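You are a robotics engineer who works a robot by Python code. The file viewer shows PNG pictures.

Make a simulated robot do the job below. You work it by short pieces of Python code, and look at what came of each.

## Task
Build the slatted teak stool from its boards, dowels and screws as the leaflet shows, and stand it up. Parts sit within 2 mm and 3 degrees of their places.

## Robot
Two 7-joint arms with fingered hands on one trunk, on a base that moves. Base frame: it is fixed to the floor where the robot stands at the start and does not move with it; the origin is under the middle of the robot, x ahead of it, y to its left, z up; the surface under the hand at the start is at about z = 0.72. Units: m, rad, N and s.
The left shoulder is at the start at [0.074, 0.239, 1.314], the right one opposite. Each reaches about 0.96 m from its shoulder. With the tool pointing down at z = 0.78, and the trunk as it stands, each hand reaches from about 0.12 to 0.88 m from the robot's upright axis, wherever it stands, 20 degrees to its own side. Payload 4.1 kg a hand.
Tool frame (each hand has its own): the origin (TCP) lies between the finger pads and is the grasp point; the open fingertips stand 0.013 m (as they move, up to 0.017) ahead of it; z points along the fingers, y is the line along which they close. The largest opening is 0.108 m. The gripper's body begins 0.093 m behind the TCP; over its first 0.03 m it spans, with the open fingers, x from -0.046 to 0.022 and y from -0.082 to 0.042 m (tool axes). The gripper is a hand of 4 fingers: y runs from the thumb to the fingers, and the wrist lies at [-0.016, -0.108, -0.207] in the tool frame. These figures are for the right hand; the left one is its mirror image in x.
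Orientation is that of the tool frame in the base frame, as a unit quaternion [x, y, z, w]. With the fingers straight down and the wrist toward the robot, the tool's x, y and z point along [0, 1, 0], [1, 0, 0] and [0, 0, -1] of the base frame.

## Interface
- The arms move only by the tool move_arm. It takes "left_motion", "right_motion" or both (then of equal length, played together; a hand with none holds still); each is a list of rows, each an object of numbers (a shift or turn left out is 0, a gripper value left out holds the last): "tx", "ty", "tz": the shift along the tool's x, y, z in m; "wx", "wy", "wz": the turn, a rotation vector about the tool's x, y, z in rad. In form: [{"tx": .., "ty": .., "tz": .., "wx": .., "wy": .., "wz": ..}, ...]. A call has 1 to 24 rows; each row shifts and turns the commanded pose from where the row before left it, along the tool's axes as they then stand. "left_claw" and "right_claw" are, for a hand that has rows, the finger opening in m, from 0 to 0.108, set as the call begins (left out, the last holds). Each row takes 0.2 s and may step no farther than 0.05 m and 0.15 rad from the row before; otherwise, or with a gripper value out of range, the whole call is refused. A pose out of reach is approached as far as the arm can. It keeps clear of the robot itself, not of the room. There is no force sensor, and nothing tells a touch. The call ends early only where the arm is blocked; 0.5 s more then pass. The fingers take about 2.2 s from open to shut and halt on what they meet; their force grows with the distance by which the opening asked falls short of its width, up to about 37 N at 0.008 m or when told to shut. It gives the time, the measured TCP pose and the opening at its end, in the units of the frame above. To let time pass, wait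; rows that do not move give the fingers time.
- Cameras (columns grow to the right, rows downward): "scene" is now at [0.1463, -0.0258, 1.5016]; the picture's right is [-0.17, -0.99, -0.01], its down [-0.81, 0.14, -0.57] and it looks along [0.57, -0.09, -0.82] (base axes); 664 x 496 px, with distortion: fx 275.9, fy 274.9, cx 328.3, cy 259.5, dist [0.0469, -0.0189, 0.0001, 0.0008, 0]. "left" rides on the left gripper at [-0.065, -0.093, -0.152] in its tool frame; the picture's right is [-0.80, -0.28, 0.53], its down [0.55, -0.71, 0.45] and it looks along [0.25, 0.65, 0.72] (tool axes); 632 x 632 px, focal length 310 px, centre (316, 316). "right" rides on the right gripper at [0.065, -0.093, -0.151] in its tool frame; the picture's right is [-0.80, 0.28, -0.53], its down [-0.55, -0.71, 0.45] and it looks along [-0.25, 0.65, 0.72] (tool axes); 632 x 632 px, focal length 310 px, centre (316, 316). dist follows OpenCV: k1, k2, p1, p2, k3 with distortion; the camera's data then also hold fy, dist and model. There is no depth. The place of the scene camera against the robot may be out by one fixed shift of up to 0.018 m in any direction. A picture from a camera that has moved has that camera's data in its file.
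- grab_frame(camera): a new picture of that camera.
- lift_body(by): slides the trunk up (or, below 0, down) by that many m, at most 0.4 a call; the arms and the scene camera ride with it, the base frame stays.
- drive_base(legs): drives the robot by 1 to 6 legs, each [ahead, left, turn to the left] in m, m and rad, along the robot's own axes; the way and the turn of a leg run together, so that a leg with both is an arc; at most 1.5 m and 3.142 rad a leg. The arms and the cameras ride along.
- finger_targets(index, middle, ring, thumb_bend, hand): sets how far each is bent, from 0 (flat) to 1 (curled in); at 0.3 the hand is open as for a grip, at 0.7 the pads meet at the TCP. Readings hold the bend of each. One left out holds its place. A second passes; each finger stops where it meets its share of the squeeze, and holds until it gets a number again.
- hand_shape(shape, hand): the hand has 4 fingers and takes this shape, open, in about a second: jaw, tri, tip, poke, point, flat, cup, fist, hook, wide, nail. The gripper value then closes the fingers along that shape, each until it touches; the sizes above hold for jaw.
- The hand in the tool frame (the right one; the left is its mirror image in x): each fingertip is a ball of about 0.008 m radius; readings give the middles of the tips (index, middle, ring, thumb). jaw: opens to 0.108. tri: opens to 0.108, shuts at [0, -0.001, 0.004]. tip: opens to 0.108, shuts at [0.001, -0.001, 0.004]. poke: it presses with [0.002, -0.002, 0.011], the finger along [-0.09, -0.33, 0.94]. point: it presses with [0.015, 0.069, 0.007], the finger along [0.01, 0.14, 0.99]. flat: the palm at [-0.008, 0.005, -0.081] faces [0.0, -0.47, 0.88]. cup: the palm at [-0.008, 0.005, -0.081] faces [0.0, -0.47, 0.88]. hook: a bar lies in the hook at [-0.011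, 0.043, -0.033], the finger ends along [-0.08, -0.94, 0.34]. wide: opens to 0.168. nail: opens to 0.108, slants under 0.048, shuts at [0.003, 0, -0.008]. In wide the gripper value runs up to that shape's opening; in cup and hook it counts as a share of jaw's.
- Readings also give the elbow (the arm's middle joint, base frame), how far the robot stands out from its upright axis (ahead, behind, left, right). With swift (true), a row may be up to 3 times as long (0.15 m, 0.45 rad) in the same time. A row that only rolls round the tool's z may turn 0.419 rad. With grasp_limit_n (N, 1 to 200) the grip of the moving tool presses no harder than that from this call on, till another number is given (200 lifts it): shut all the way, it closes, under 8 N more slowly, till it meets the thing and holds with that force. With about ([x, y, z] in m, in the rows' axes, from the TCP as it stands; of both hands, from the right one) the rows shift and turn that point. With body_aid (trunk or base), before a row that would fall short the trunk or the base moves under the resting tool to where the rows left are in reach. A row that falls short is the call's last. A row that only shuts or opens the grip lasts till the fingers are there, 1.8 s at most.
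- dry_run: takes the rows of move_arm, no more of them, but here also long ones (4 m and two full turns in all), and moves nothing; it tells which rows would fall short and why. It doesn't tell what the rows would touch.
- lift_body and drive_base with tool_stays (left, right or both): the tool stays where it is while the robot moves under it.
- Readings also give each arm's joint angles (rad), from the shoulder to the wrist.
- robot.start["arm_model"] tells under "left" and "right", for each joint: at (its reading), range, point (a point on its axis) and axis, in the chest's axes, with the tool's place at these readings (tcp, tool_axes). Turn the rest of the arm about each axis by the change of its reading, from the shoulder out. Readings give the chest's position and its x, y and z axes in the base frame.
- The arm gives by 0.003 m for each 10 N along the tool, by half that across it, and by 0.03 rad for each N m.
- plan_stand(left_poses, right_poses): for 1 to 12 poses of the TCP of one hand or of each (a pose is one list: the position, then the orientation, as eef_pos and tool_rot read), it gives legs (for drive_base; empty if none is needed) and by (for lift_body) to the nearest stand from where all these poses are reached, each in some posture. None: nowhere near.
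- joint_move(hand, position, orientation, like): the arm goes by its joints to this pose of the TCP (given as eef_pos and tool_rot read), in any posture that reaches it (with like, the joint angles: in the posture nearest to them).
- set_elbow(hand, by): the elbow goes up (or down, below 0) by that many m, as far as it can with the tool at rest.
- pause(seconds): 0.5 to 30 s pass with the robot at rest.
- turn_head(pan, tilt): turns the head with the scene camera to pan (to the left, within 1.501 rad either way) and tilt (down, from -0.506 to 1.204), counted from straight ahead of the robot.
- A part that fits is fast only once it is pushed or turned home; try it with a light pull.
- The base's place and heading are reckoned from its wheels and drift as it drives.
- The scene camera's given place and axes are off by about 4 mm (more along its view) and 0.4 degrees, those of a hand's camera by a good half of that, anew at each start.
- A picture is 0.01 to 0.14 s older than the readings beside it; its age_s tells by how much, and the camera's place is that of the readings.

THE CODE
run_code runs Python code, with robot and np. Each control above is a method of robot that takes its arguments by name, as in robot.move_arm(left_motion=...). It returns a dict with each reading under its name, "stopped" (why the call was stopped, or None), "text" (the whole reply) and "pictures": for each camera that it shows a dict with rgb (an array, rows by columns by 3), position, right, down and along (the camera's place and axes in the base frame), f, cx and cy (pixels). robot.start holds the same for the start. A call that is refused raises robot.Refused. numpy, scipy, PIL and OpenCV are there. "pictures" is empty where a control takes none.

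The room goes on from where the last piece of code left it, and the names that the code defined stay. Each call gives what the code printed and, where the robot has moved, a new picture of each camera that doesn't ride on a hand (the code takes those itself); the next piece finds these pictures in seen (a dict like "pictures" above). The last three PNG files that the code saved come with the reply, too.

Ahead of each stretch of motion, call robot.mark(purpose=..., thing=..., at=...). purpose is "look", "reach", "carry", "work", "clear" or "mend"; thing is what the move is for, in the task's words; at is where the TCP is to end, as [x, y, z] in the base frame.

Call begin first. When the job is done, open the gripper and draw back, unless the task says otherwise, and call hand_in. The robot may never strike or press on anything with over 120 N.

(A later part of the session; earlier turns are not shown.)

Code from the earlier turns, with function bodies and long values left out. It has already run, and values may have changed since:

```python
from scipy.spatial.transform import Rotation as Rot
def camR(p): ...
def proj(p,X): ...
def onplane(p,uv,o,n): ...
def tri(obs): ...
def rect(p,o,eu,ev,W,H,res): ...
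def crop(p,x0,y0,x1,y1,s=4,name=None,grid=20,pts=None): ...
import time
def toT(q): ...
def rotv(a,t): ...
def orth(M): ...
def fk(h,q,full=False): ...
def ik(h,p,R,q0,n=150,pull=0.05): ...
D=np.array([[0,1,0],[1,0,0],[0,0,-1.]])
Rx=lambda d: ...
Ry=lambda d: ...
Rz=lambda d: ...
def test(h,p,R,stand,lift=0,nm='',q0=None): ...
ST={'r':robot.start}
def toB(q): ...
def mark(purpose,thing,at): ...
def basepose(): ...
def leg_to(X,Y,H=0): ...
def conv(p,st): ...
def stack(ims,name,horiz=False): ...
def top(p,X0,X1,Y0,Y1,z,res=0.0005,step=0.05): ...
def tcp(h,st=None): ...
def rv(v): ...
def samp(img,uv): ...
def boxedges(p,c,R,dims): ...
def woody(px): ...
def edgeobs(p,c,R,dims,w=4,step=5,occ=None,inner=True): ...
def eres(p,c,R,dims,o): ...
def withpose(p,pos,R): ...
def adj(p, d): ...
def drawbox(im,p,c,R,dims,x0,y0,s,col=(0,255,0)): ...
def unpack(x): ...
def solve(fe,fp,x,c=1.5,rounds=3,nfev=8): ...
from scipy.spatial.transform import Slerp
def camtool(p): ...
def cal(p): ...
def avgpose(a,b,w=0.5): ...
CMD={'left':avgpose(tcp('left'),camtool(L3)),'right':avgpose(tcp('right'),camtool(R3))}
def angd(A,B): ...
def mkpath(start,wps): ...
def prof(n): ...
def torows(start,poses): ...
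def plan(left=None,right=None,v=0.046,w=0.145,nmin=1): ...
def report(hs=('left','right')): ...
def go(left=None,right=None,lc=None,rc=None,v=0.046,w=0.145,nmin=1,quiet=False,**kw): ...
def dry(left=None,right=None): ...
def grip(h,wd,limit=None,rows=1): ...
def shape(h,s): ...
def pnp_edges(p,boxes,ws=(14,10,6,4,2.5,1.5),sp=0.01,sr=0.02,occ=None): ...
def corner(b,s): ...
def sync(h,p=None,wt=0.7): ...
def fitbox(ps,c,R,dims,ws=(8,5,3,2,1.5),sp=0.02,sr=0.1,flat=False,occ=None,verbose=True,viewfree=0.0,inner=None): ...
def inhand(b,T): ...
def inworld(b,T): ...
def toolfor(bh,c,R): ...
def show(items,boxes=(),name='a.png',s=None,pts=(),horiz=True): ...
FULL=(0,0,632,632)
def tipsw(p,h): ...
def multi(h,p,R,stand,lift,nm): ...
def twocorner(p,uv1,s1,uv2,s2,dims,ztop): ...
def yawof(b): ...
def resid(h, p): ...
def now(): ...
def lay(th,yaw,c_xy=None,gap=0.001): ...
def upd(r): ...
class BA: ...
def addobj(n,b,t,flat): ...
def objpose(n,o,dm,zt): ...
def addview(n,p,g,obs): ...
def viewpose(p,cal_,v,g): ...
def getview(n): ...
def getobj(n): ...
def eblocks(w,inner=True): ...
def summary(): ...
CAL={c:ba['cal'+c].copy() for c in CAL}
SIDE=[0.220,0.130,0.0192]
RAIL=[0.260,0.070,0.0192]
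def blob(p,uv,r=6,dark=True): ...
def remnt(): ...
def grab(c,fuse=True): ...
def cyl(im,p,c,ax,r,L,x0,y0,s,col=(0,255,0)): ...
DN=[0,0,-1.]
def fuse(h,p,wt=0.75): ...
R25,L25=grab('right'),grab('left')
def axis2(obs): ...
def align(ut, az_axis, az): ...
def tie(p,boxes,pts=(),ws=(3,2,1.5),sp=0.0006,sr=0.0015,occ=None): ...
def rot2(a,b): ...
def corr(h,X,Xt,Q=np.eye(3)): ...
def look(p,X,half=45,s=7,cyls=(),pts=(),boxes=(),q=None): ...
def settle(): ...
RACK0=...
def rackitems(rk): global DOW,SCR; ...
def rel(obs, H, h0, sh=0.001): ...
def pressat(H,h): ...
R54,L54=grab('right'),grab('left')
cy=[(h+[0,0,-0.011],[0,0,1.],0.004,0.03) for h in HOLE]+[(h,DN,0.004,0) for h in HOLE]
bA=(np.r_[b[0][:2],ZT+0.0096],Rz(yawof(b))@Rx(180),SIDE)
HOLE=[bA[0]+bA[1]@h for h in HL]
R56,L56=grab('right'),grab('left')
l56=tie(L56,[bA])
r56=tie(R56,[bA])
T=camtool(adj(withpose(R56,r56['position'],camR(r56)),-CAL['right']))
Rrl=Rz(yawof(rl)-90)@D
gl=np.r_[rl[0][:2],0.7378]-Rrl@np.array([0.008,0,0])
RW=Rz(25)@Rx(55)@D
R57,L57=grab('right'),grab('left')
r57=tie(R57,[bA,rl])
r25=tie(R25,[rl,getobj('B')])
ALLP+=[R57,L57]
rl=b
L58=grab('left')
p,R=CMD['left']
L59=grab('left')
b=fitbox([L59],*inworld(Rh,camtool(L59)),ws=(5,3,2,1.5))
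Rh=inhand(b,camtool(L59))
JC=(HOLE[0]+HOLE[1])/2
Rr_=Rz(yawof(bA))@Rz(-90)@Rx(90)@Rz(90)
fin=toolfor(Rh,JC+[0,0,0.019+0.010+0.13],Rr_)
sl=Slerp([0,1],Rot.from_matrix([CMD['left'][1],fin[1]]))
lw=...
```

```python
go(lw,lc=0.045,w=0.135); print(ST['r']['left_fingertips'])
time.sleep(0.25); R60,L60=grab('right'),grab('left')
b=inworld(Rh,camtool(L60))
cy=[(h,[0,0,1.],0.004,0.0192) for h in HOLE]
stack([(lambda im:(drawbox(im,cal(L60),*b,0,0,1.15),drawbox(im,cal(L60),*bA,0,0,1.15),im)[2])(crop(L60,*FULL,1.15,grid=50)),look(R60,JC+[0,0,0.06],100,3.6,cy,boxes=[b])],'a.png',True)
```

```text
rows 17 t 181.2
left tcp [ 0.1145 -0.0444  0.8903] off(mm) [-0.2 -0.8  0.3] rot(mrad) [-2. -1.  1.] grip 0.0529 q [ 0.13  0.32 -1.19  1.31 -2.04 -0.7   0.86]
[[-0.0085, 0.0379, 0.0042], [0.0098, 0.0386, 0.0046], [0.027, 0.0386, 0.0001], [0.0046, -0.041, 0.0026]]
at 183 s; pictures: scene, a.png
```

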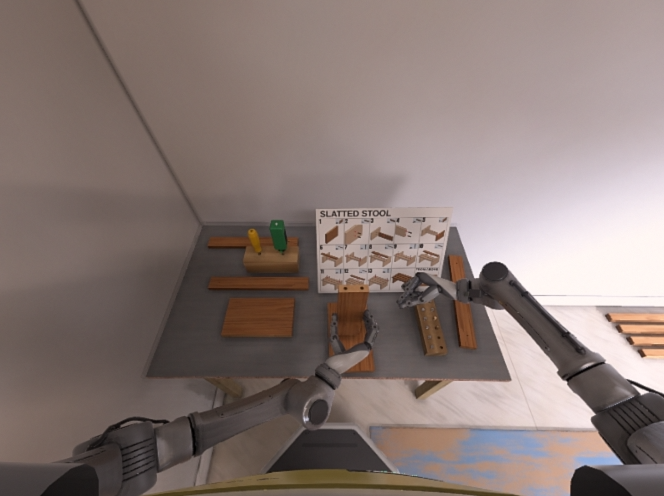

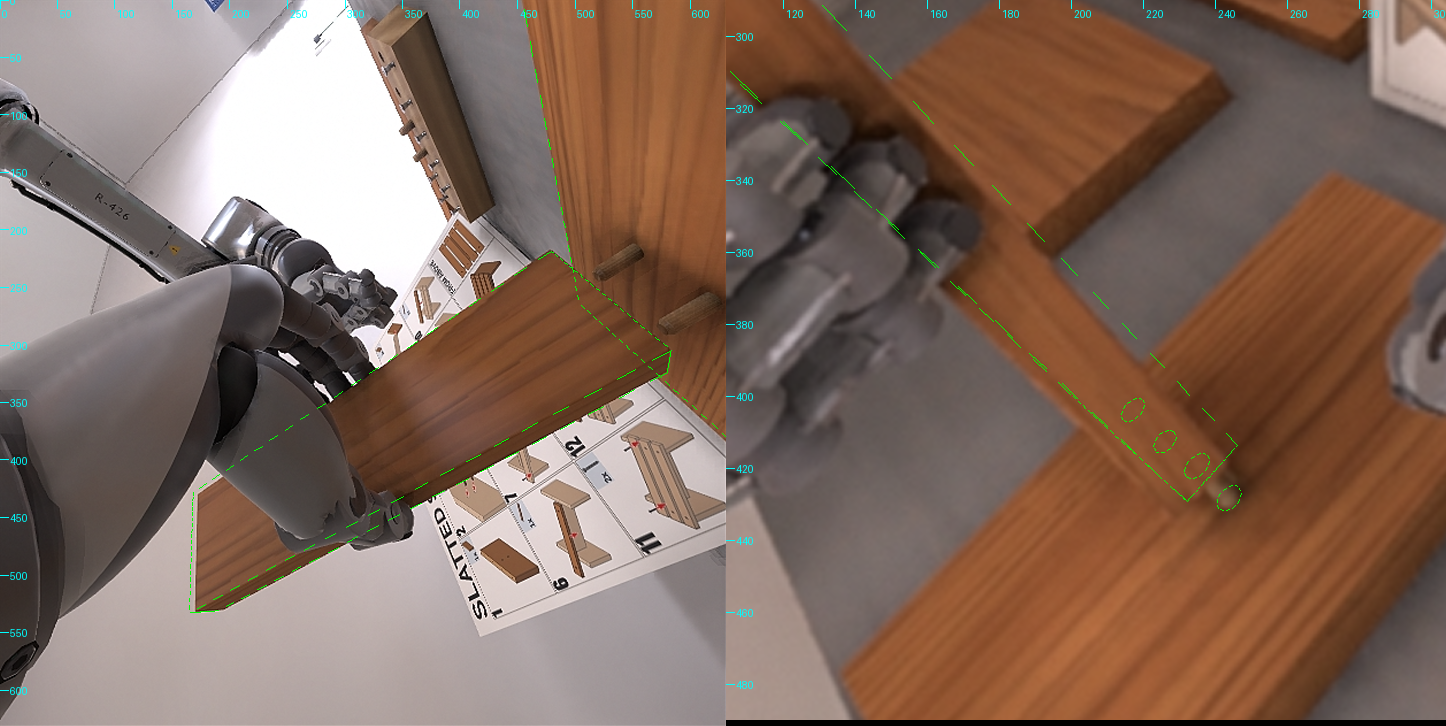

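```python
def hit(o,X,b,eps=0.001):
    lo=b[1].T@(o-b[0]); d=b[1].T@(X-o); h=np.array(b[2])/2-0.0002
    with np.errstate(divide='ignore',invalid='ignore'):
        t1=(-h-lo)/d;t2=(h-lo)/d
    a=np.minimum(t1,t2).max(); c=np.maximum(t1,t2).min()
    return a<c and a<1-eps/np.linalg.norm(d) and c>0
def occby(bs): return lambda p,X:any(hit(p['position'],X,b) for b in bs)
def edgeobs2(p,c,R,dims,w=4,step=5,occ=None,inner=True):
    # as edgeobs, but an outline may also lie against other wood
    o=edgeobs(p,c,R,dims,w,step,occ,inner); return o
def joint(ps,free,fixed,pts=(),ws=(6,4,2.5,1.5),sp=0.01,sr=0.05,vf=1.0,sg6=None):
    # free: list of boxes moving as one body; pts: (view index, world point, pixel, sigma)
    qs=[cal(p) for p in ps]; x=np.zeros(6+6*len(ps)); c0=free[0][0]
    sg=np.r_[[sp]*3+[sr]*3 if sg6 is None else sg6,np.tile(np.r_[[0.0006]*3,[0.0013]*3]*vf,len(ps))]
    B=lambda x:[(c0+x[:3]+rv(x[3:6])@(b[0]-c0),rv(x[3:6])@b[1],b[2]) for b in free]
    V=lambda x,j:adj(qs[j],x[6+6*j:12+6*j])
    for w in ws:
        allb=B(x)+list(fixed); O=[]
        for j in range(len(qs)):
            for k,b in enumerate(allb):
                o=edgeobs(V(x,j),*b,w=(w if k<len(free) else min(w,3)),inner=w<5,occ=occby([a for i,a in enumerate(allb) if i!=k]))
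                O.append((j,k,o,0.4*np.sqrt(max(1,len(o)/80))))
        def fe(x):
            allb=B(x)+list(fixed); vs=[V(x,j) for j in range(len(qs))]
            return np.concatenate([eres(vs[j],*allb[k],o)/s for j,k,o,s in O])
        fp=lambda x:np.concatenate([x/sg]+[(proj(V(x,j),X)-uv)/s for j,X,uv,s in pts])
        x,s=solve(fe,fp,x,c=w/1.5,rounds=2)
    sd=np.sqrt(np.diag(np.linalg.inv(s.jac.T@s.jac)))[:6]; allb=B(x)+list(fixed)
    print('joint shift',np.round(x[:3]*1e3,1),'turn',np.round(np.degrees(x[3:6]),2),'sd',np.round(sd[:3]*1e3,2),np.round(np.degrees(sd[3:]),2),[(j,k,len(o),round(float(np.median(np.abs(eres(V(x,j),*allb[k],o)))),2)) for j,k,o,_ in O if len(o)],[np.round(proj(V(x,j),X)-uv,1) for j,X,uv,_ in pts])
    return B(x),[V(x,j) for j in range(len(qs))]
R60,L60=grab('right'),grab('left')
bs,(l60,r60)=joint([L60,R60],[b],[bA,getobj('B')]); b=bs[0]
def railoff(b):
    e=b[0]-b[1][:,0]*0.13; hs=[e+b[1][:,1]*y for y in(0.019,-0.019)]
    print('holes-dowels mm',[np.round((h-H)*1e3,1) for h,H in zip(hs,HOLE)],'turn to go deg',np.round(np.degrees(Rot.from_matrix(Rr_@b[1].T).as_rotvec()),2)); return e
e=railoff(b)
stack([look(L60,JC+[0,0,0.025],95,3.8,cy,boxes=[b],q=l60),look(R60,JC+[0,0,0.03],50,7.2,cy,boxes=[b],q=r60)],'a.png',True)
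```

```text
joint shift [-2.2 -1.1 -0.4] turn [0.84 1.29 0.06] sd [0.18 0.35 0.1 ] [0.06 0.05 0.07] [(0, 0, 236, 0.14), (0, 1, 58, 0.04), (1, 0, 101, 0.08), (1, 1, 144, 0.11), (1, 2, 49, 0.07)] []
holes-dowels mm [array([-4.3,  0.4, 28.9]), array([-4.3,  0.4, 28.3])] turn to go deg [-0.81 -1.21 -0.12]
at 185 s; pictures: a.png
```

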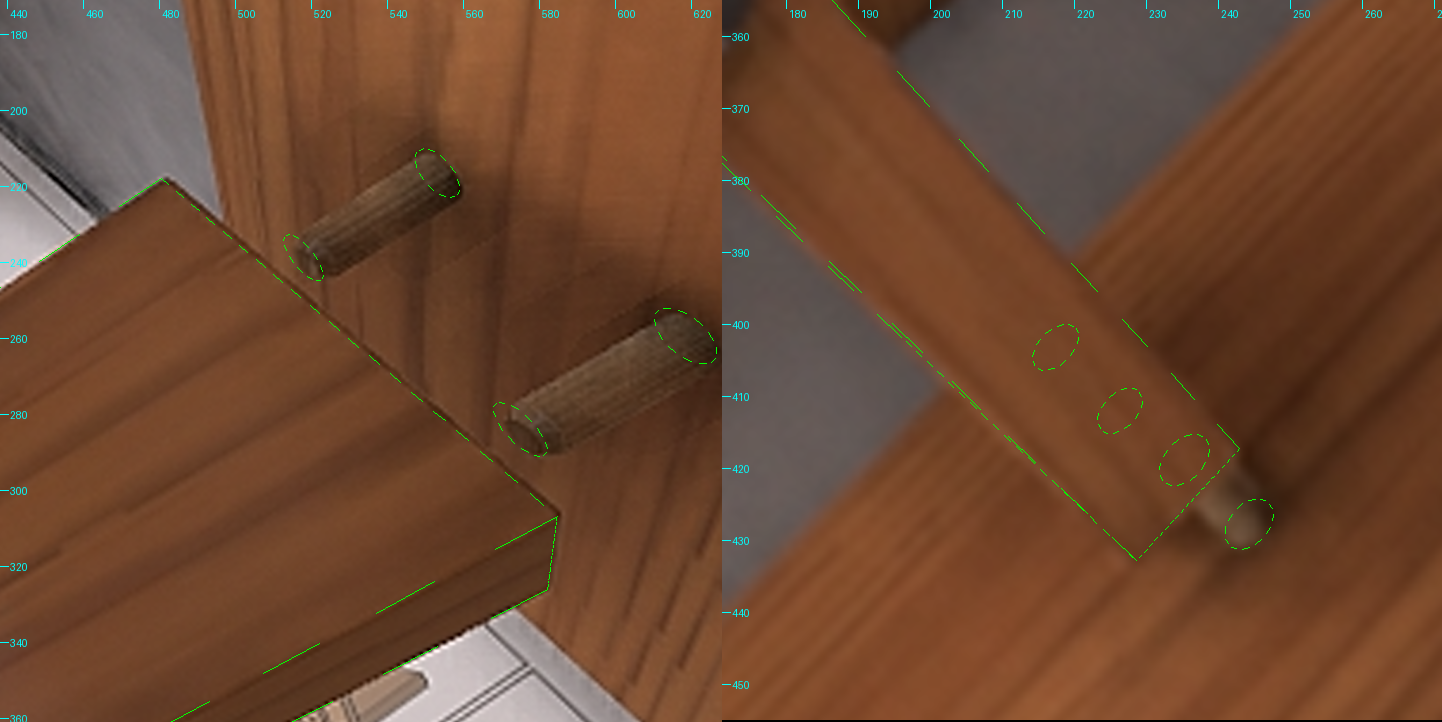

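```python
def step_rail(b,h):
    e=b[0]-b[1][:,0]*0.13; Q=Rr_@b[1].T
    return corr('left',e,JC+[0,0,h],Q),(JC+[0,0,h+0.13],Rr_,RAIL)
t,bp=step_rail(b,0.0225)
go(left=[t],v=0.005)
time.sleep(0.2); R61,L61=grab('right'),grab('left')
bs,(l61,r61)=joint([L61,R61],[bp],[bA,getobj('B')],ws=(4,2,1.5)); b=bs[0]; e=railoff(b)
if np.linalg.norm((e-JC)[:2])<0.0025:
    mark('work','rail',CMD['left'][0]-[0,0,0.022])
    t1,_=step_rail(b,0.0205); t2,bp=step_rail(b,0.009)
    go(left=[t1,t2],v=0.003); print(ST['r']['left_fingertips'])
    time.sleep(0.2); R62,L62=grab('right'),grab('left')
    bs,(l62,r62)=joint([L62,R62],[(JC+[0,0,0.013+0.13],Rr_,RAIL)],[bA,getobj('B')],ws=(8,4,2,1.5)); b=bs[0]; e=railoff(b)
    stack([look(L62,JC+[0,0,0.025],95,3.8,cy,boxes=[b],q=l62),look(R62,JC+[0,0,0.02],50,7.2,cy,boxes=[b],q=r62)],'a.png',True)
```

```text
rows 2 t 188.2
left tcp [ 0.1157 -0.0427  0.8853] off(mm) [-0.7 -0.4  1.5] rot(mrad) [-3.  2.  4.] grip 0.0528 q [ 0.15  0.31 -1.21  1.27 -2.07 -0.74  0.92]
joint shift [-0.5  1.1 -1.6] turn [-0.46  0.33  0.19] sd [0.18 0.34 0.17] [0.07 0.05 0.07] [(0, 0, 155, 0.24), (0, 1, 58, 0.04), (1, 0, 101, 0.11), (1, 1, 145, 0.09), (1, 2, 47, 0.06)] []
holes-dowels mm [array([-1.3,  0.1, 20.8]), array([-1.2,  0.1, 21.1])] turn to go deg [ 0.46 -0.33 -0.19]
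rows 8 t 191.8
left tcp [ 0.1171 -0.0435  0.8762] off(mm) [ 0.2 -0.2  4.4] rot(mrad) [ 1. -5.  2.] grip 0.0529 q [ 0.16  0.3  -1.22  1.23 -2.09 -0.76  0.93]
[[-0.0075, 0.0371, 0.0044], [0.0098, 0.0386, 0.0046], [0.0269, 0.0388, 0.0007], [0.0037, -0.0417, 0.0029]]
joint shift [1.  0.4 2.2] turn [0.36 0.21 0.39] sd [0.18 0.35 0.2 ] [0.06 0.05 0.07] [(0, 0, 217, 0.18), (0, 1, 60, 0.03), (1, 0, 102, 0.14), (1, 1, 144, 0.11), (1, 2, 47, 0.07)] []
holes-dowels mm [array([ 0.3,  1.2, 15.3]), array([ 0.6,  1.2, 15.1])] turn to go deg [-0.36 -0.21 -0.39]
at 193 s; pictures: scene, a.png
```

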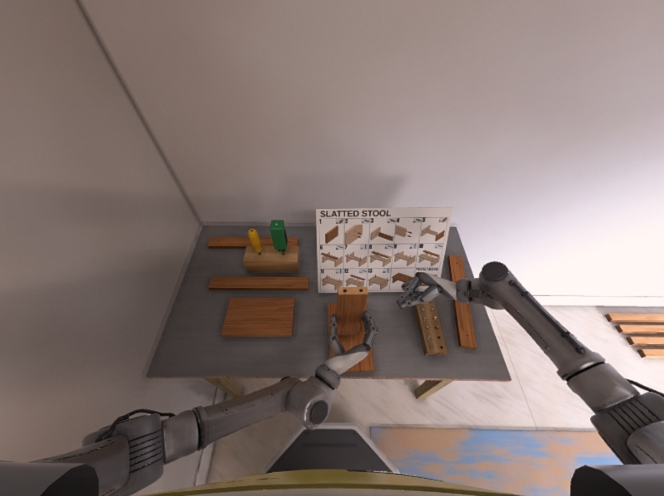

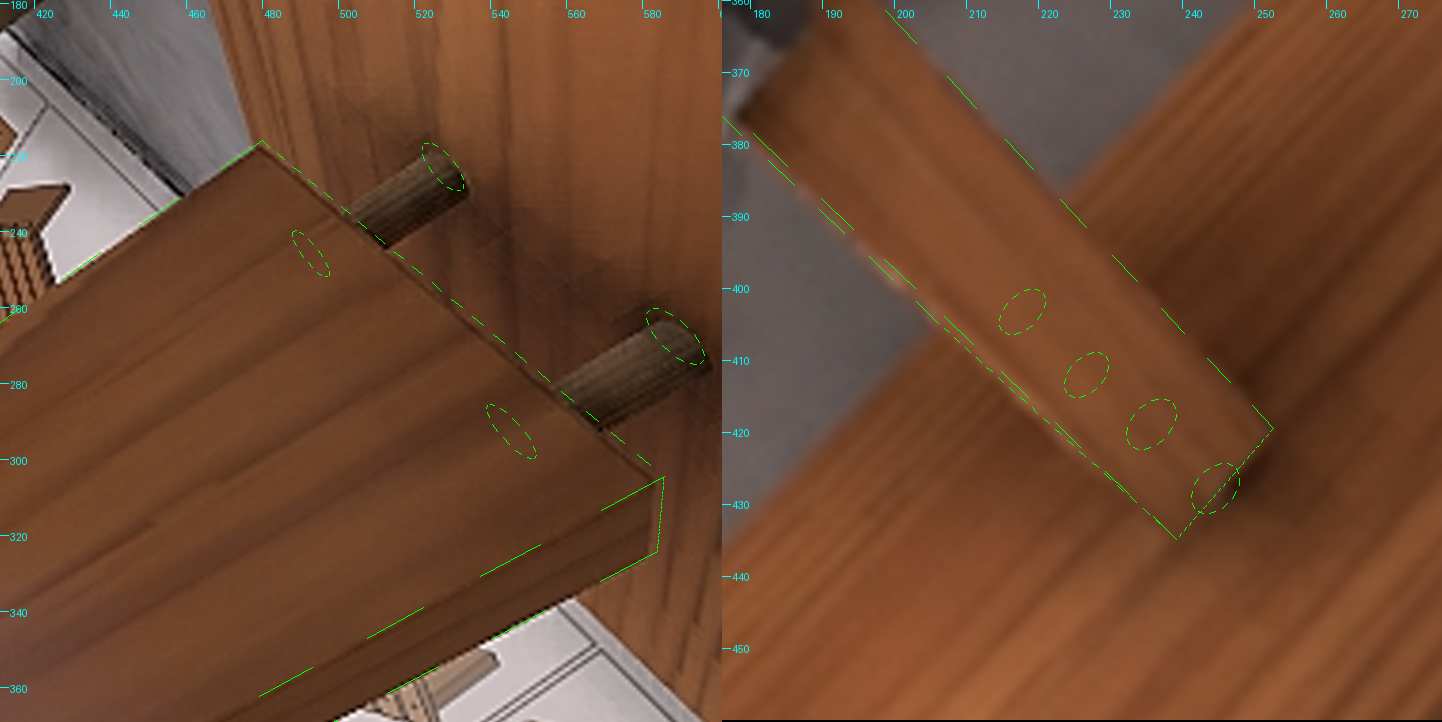

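```python
ALLP+=[R60,L60,R61,L61]
R60_=Rz(55)@D
topc=b[0]+b[1][:,0]*0.13; print(topc)
VP=np.array([0.0012,-0.002,0.0135])
def pr(X,R): return (np.array(X)-R@VP,R)
rw=[((0.15,-0.17,1.0),Rz(45)@Rx(20)@D),((0.13,-0.09,1.05),R60_),pr(topc+[0,0,0.012],R60_)]
dry(None,rw)
mark('work','rail',pr(topc-[0,0,0.016],R60_)[0])
go(right=rw); print(ST['r']['right_fingertips'])
time.sleep(0.2); R63,L63=grab('right'),grab('left')
hs=[topc+b[1][:,1]*y for y in(0.019,-0.019)]
look(R63,topc,90,4,[(h,DN,0.004,0) for h in hs],boxes=[b]).save('a.png')
```

```text
[ 0.1246 -0.0408  1.0144]
10 every row is in reach
right fingertips at the last pose, as now bent (base frame): [[0.774, 0.037, 1.037], [0.766, 0.025, 1.092], [0.762, 0.008, 1.101], [0.763, 0.036, 1.037]]
rows 10 t 198.2
right tcp [ 0.1278 -0.0404  1.0393] off(mm) [ 1.1 -0.6 -0.6] rot(mrad) [ 2.  2. -6.] grip 0.0 q [ 0.43  0.61 -0.87  2.33  0.57 -1.36  0.34]
[[0.002, 0.0031, 0.0044], [-0.0103, -0.0039, -0.0515], [-0.0268, -0.0063, -0.06], [0.0008, -0.0083, 0.0046]]
at 200 s; pictures: scene, a.png
```

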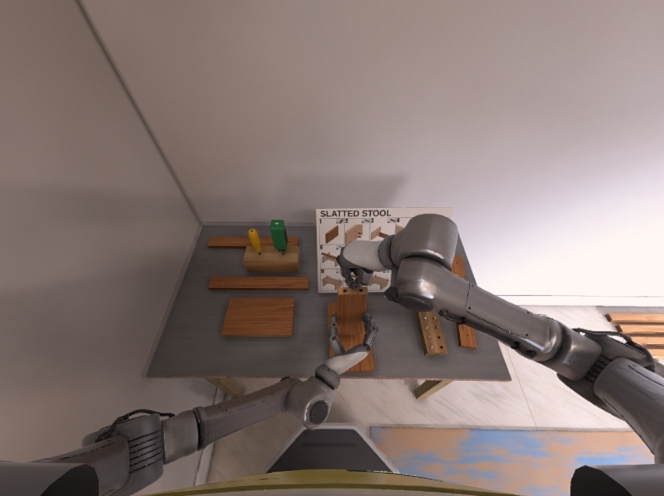

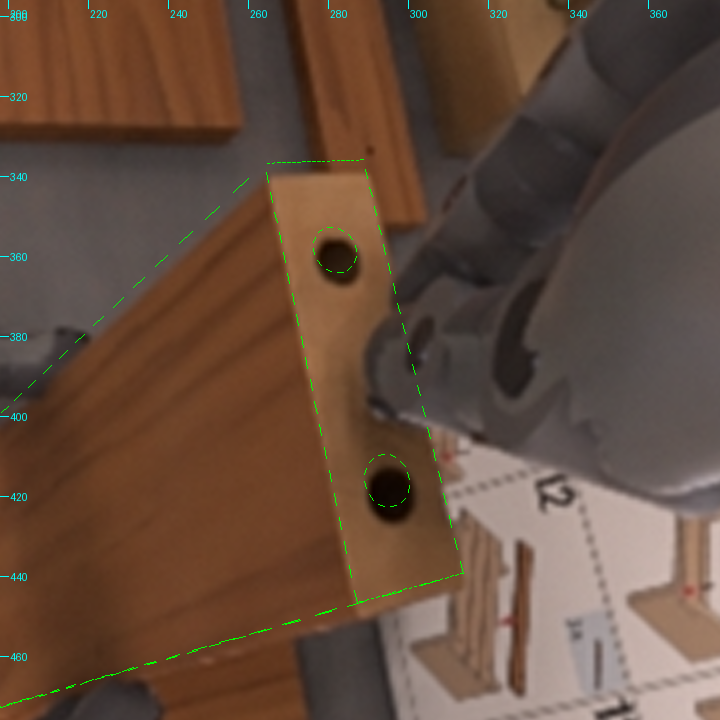

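```python
pr0,Rp=CMD['right']; pl0,Rl=CMD['left']; d=np.array([-0.0005,-0.002,0])
go(right=[(pr0+d+[0,0,-0.012],Rp)],v=0.008,quiet=True)
go(right=[(pr0+d+[0,0,-0.034],Rp)],left=[(pl0+[0,0,-0.012],Rl)],v=0.004); print(ST['r']['right_fingertips'],ST['r']['left_fingertips'])
time.sleep(0.2); R64,L64=grab('right'),grab('left')
stack([look(L64,JC+[0,0,0.02],110,3.3,cy,boxes=[(JC+[0,0,0.13],Rr_,RAIL)]),look(R64,topc,70,5)],'a.png',True)
```

```text
rows 7 t 204.9
left tcp [ 0.1172 -0.0436  0.867 ] off(mm) [ 0.3 -0.2  7.2] rot(mrad) [-3. -9.  3.] grip 0.0526 q [ 0.18  0.29 -1.23  1.18 -2.1  -0.79  0.97]
right tcp [ 0.1257 -0.0413  1.0203] off(mm) [-0.6  0.5 14.4] rot(mrad) [13. -5. -4.] grip 0.0 q [ 0.39  0.61 -0.88  2.29  0.54 -1.29  0.31]
[[0.0022, 0.0045, 0.0043], [-0.0093, -0.003, -0.0621], [-0.0268, -0.0051, -0.0691], [0.0023, -0.0035, 0.0023]] [[-0.0075, 0.0371, 0.0044], [0.0098, 0.0386, 0.0046], [0.0281, 0.0374, 0.0002], [0.0037, -0.0417, 0.0029]]
at 205 s; pictures: scene, a.png
```

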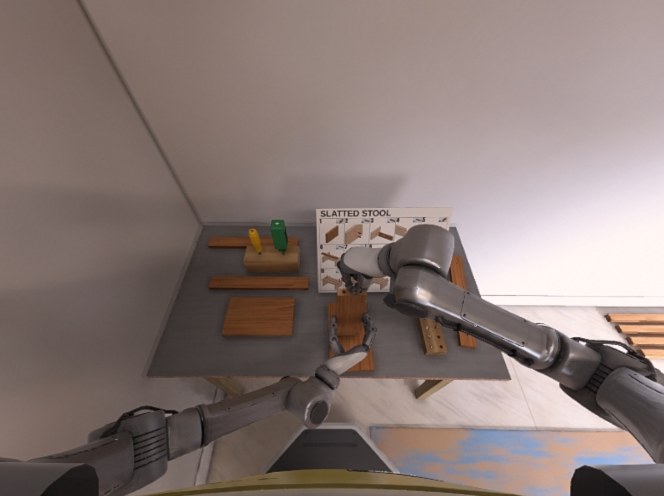

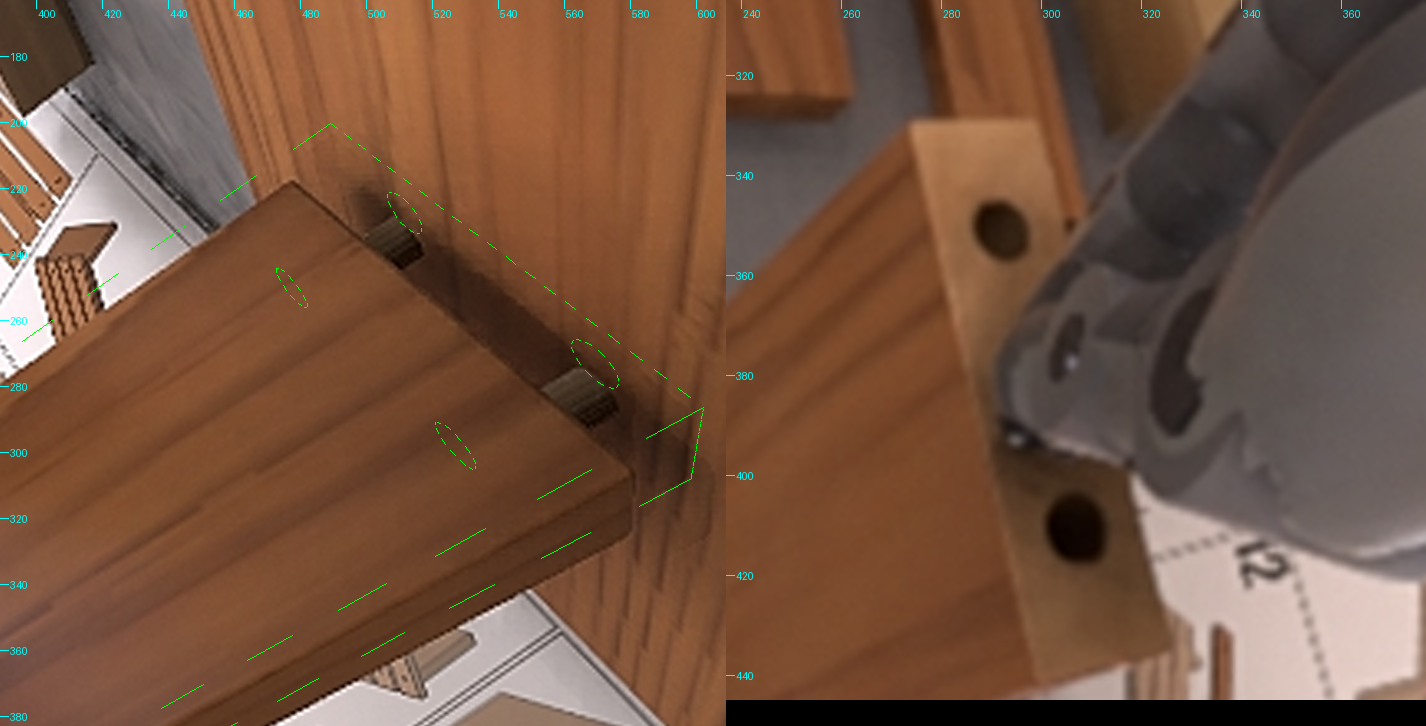

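```python
for p in (L62,L63,L64): print(p['st']['chest position'],p['st']['chest axes'][0],p['st']['robot x, y, heading'])
S64=grab('scene'); L64b=grab('left'); print(np.abs(L64b['rgb'].astype(float)-L64['rgb']).mean())
rk=(np.array([0.1546,-0.3058,0.735]),Rz(0.81),RACK0[2])
ims=[]
for p in (L63,L64b):
    im=crop(p,280,0,632,400,2.0,grid=50)
    for bb in (bA,rk): drawbox(im,cal(p),*bb,280,0,2.0)
    ims.append(im)
stack(ims,'a.png',True)
```

```text
[0.5724, 0.4512, 1.4119] [0.5265, -0.8501, -0.0017] [0.5762, 0.4571, -1.015]
[0.5726, 0.4516, 1.4127] [0.5264, -0.8502, -0.0019] [0.5762, 0.4571, -1.015]
[0.5703, 0.4552, 1.4131] [0.5265, -0.8502, 0.0011] [0.5762, 0.4571, -1.015]
15.40362538722427
at 205 s; pictures: a.png
```

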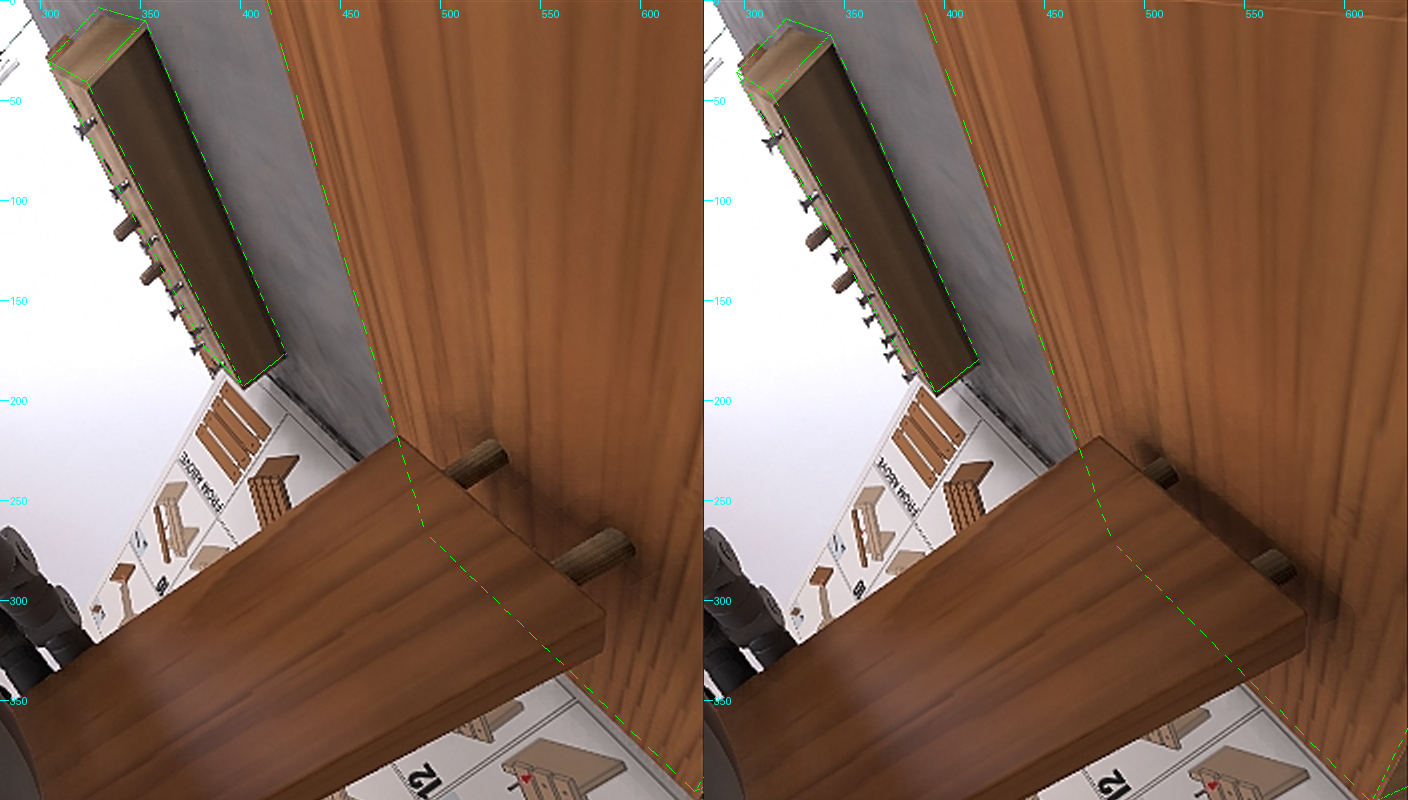

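```python
pr0,Rp=CMD['right']; pl0,Rl=CMD['left']
go(right=[(pr0+[0,0,-0.011],Rp)],left=[(pl0+[0,0,-0.007],Rl)],v=0.003); print(ST['r']['right_fingertips'],ST['r']['left_fingertips'])
time.sleep(0.2); R65,L65=grab('right'),grab('left')
stack([crop(L65,430,170,632,360,3.6),look(R65,topc,70,5)],'a.png',True)
```

```text
rows 5 t 206.4
left tcp [ 0.1169 -0.0422  0.8614] off(mm) [0.  1.1 8.6] rot(mrad) [ -6. -13.   3.] grip 0.0523 q [ 0.18  0.28 -1.24  1.14 -2.11 -0.81  1.  ]
right tcp [ 0.1265 -0.0413  1.0146] off(mm) [ 0.2  0.5 19.7] rot(mrad) [13. -5. -4.] grip 0.0 q [ 0.38  0.61 -0.89  2.27  0.53 -1.28  0.3 ]
[[0.0022, 0.0045, 0.0043], [-0.0093, -0.003, -0.0621], [-0.0268, -0.0051, -0.0691], [0.0023, -0.0035, 0.0023]] [[-0.0074, 0.0364, 0.0031], [0.0101, 0.0372, 0.0041], [0.0278, 0.0367, 0.0008], [0.0043, -0.0436, 0.0027]]
at 206 s; pictures: scene, a.png
```

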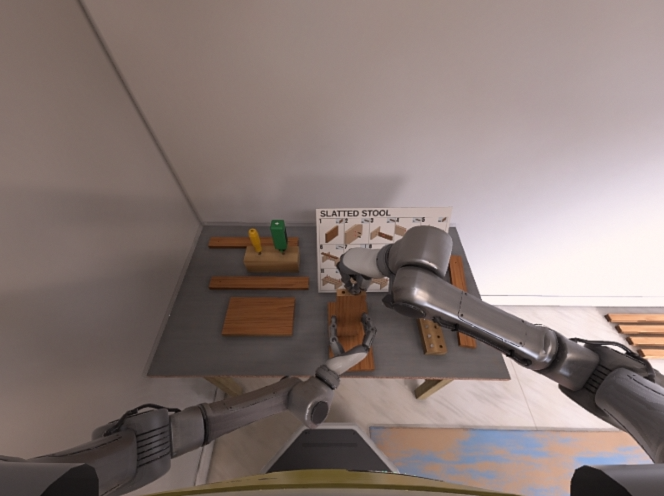

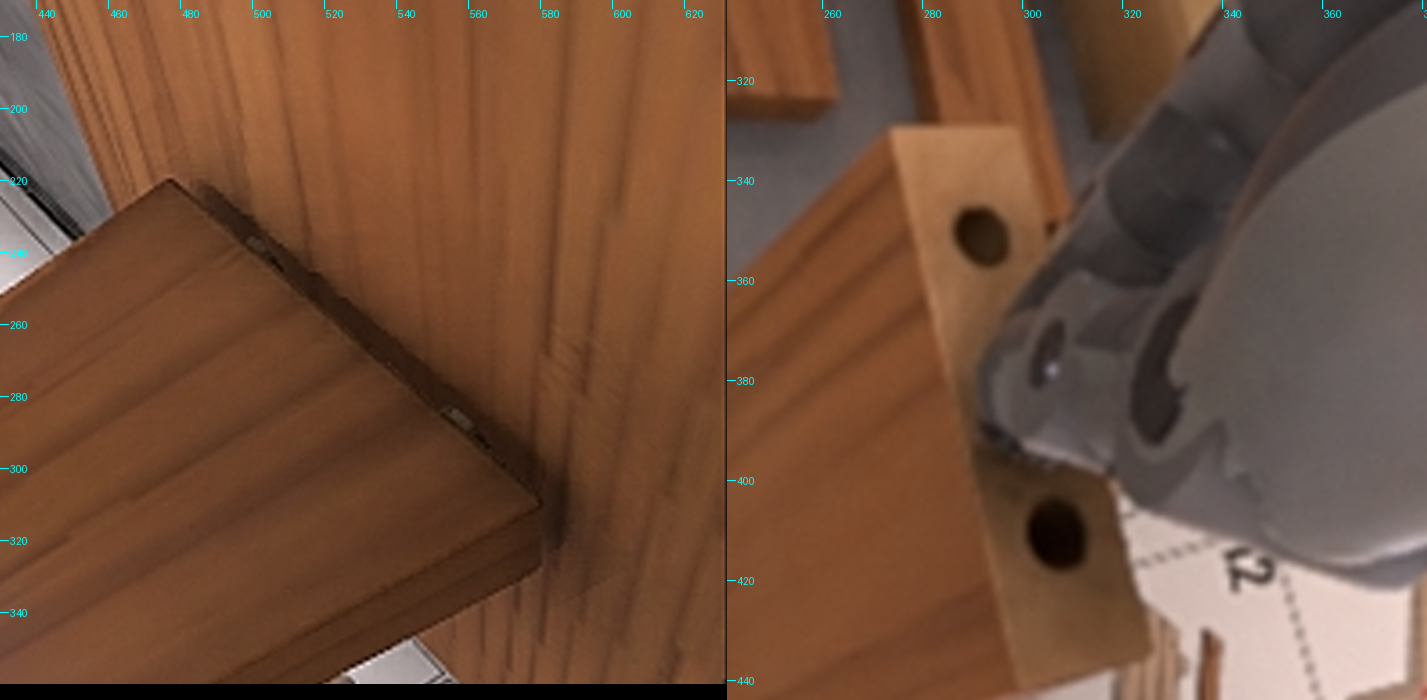

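```python
for k in range(2):
    pr0,Rp=CMD['right']
    go(right=[(pr0+[0,0,-0.0035],Rp)],v=0.002,quiet=True); report()
time.sleep(0.2); R66,L66=grab('right'),grab('left')
print(camtool(L65)[0],camtool(L66)[0],camtool(R65)[0],camtool(R66)[0])
stack([crop(L65,460,205,600,340,5),crop(L66,460,205,600,340,5)],'a.png',True)
```

```text
left tcp [ 0.1172 -0.0438  0.8616] off(mm) [ 0.3 -0.5  8.8] rot(mrad) [ -5. -14.   4.] grip 0.0524 q [ 0.18  0.28 -1.24  1.14 -2.11 -0.81  1.  ]
right tcp [ 0.126  -0.0402  1.014 ] off(mm) [-0.2  1.6 22.6] rot(mrad) [16. -7. -4.] grip 0.0 q [ 0.38  0.61 -0.89  2.27  0.53 -1.28  0.3 ]
left tcp [ 0.1171 -0.0439  0.8611] off(mm) [ 0.2 -0.5  8.3] rot(mrad) [ -5. -12.   2.] grip 0.0524 q [ 0.18  0.28 -1.24  1.14 -2.11 -0.81  1.  ]
right tcp [ 0.1269 -0.0417  1.0128] off(mm) [ 0.7  0.1 24.9] rot(mrad) [18. -9. -2.] grip 0.0 q [ 0.38  0.61 -0.89  2.27  0.53 -1.27  0.3 ]
[ 0.1178 -0.0423  0.8609] [ 0.1183 -0.0432  0.8612] [ 0.1262 -0.0406  1.0147] [ 0.1264 -0.0411  1.0132]
at 208 s; pictures: scene, a.png
```

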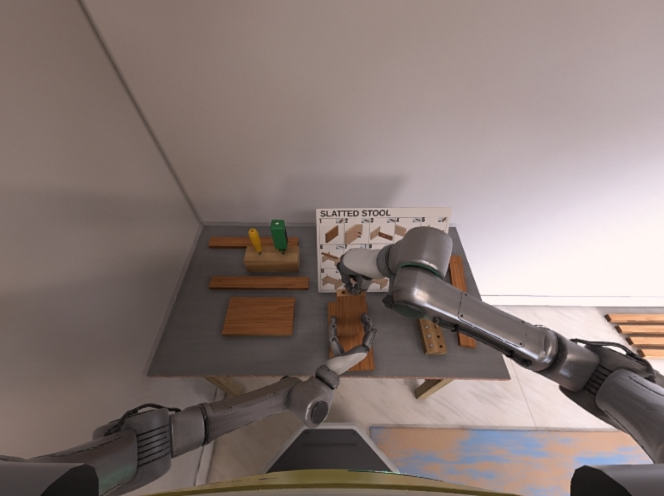

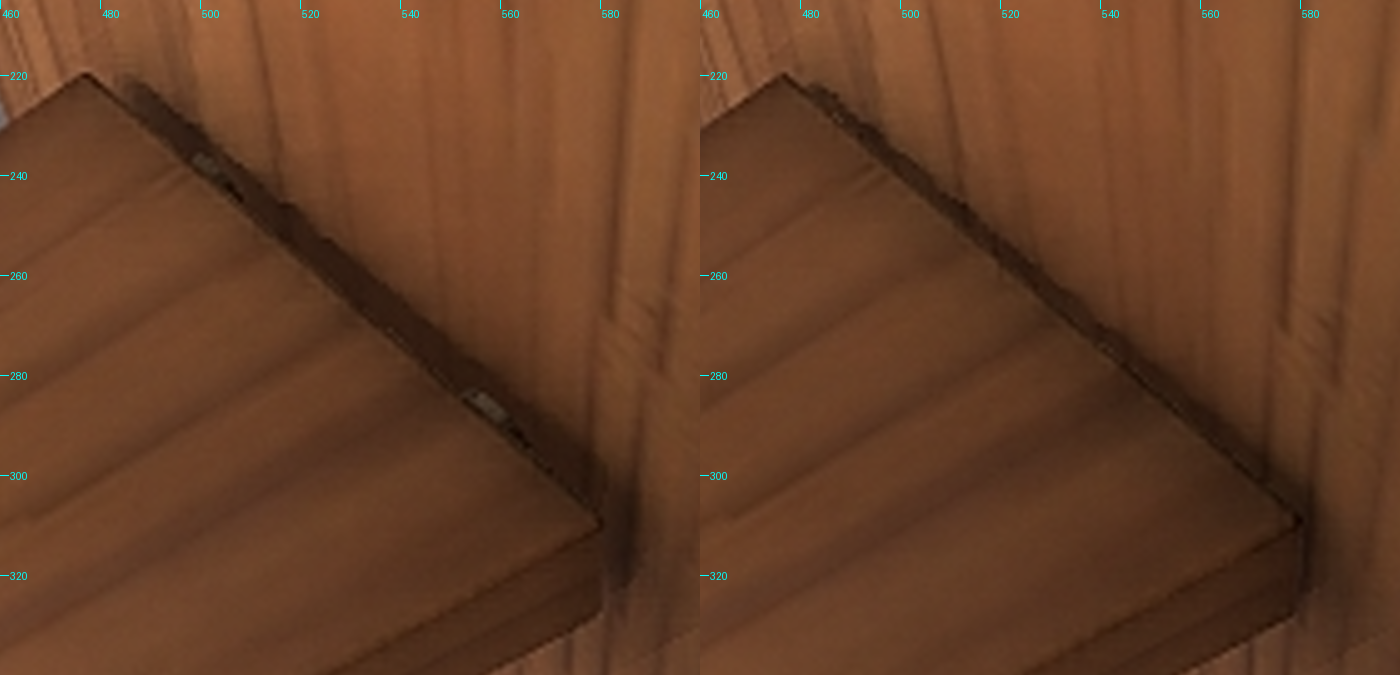

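```python
pr0,Rp=CMD['right']; pl0,Rl=CMD['left']
go(right=[(pr0+[0,0,0.036],Rp)],left=[(pl0+[0,0,0.0075],Rl)],v=0.012,lc=0.095,nmin=5)
time.sleep(0.3); R67,L67=grab('right'),grab('left')
b2_=fitbox([L67,R67],bA[0]+[0,0.002,0],Rz(1.0)@bA[1],SIDE,ws=(8,5,3,2,1.5),flat=True,viewfree=1,occ=occby([(JC+[0,0.002,0.13],Rr_,RAIL)])); print(b2_[0],yawof(b2_))
bs,(l67,r67)=joint([L67,R67],[(JC+[0,0.002,0.1315],Rz(1)@Rr_,RAIL)],[b2_,getobj('B')],ws=(6,4,2,1.5)); b=bs[0]
print(b2_[1].T@(b[0]-b[1][:,0]*0.13-b2_[0]), b2_[1].T@b[1])
stack([look(L67,JC+[0,0,0.005],80,4.5,q=l67),look(R67,topc-[0,0,0.1],200,1.8,boxes=[b,b2_],q=r67)],'a.png',True)
```

```text
rows 5 t 210.5
left tcp [ 0.1169 -0.0453  0.8614] off(mm) [ 0.  -1.9  1.1] rot(mrad) [ 2. -0. -1.] grip 0.0949 q [ 0.17  0.29 -1.24  1.17 -2.1  -0.79  0.97]
right tcp [ 0.1268 -0.0423  1.0236] off(mm) [ 0.6 -0.5 -0.3] rot(mrad) [-0.  2. -4.] grip 0.0 q [ 0.4   0.61 -0.88  2.3   0.55 -1.33  0.33]
fit shift mm [ 0.6 -1.4  1. ] turn deg [ 0.08 -0.03 -0.9 ] n [80, 45] med [0.06, 0.09] sd [0.44 0.45 0.37] [0.09 0.08 0.09]
[ 0.1244 -0.0497  0.7306] 1.8067127427995775
joint shift [ 1.5 -1.7  1.1] turn [-0.18 -0.46 -0.58] sd [0.1  0.11 0.09] [0.04 0.05 0.09] [(0, 0, 241, 0.18), (0, 1, 123, 0.1), (1, 0, 78, 0.32), (1, 1, 46, 0.19), (1, 2, 90, 0.14)] []
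[ 0.0016 -0.0092 -0.0112] [[-0.0073 -0.0056 -1.    ]
 [-0.0047 -1.      0.0057]
 [-1.      0.0047  0.0073]]
at 212 s; pictures: scene, a.png
```

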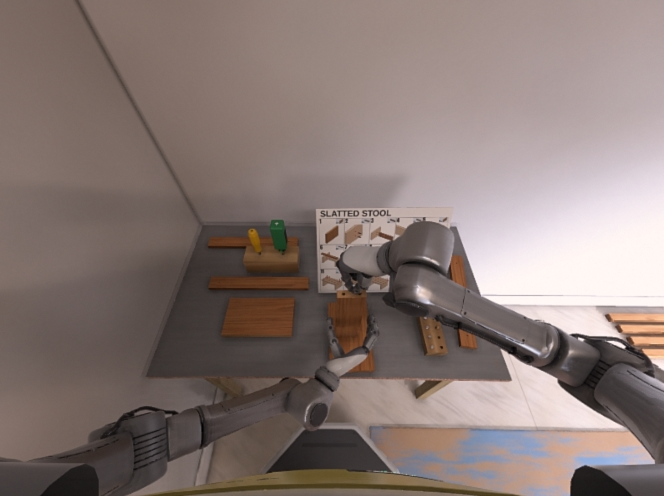

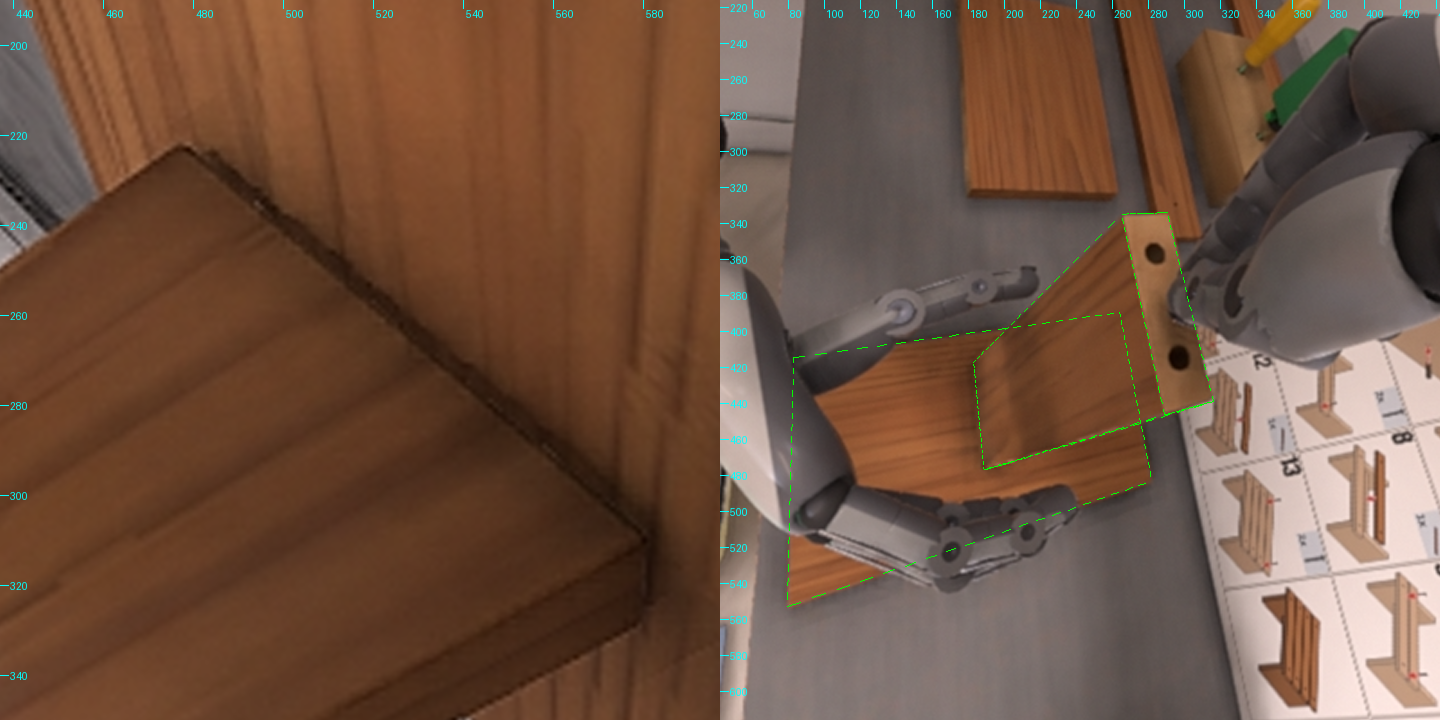

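```python
import inspect
names=['grab','cal','camtool','tcp','fuse','sync','go','dry','plan','grip','shape','mark','upd','report','settle','basepose','leg_to','test','multi','proj','ray','onz','onplane','tri','blob','axis2','rel','corr','rot2','align','fitbox','joint','tie','occby','twocorner','yawof','inhand','inworld','toolfor','tipsw','crop','look','show','stack','top','drawbox','getobj','pr','rackitems']
S=grab('scene');L=grab('left');Rr=grab('right')
stack([crop(S,0,0,664,496,1.5,grid=50),crop(L,0,0,632,632,1.2,grid=50)],'a.png',True)
stack([crop(L,460,205,600,340,6),crop(Rr,0,0,632,632,1.2,grid=50)],'b.png',True)
print(b2_,Rr_,JC)
import time
```

```text
(array([ 0.1244, -0.0497,  0.7306]), array([[ 0.9995,  0.0315,  0.0006],
       [ 0.0315, -0.9995,  0.0013],
       [ 0.0006, -0.0013, -1.    ]]), [0.22, 0.13, 0.0192]) [[ 0.     -0.0298 -0.9996]
 [-0.      0.9996 -0.0298]
 [ 1.      0.      0.    ]] [ 0.1231 -0.0403  0.7392]
at 215 s; pictures: a.png, b.png
```

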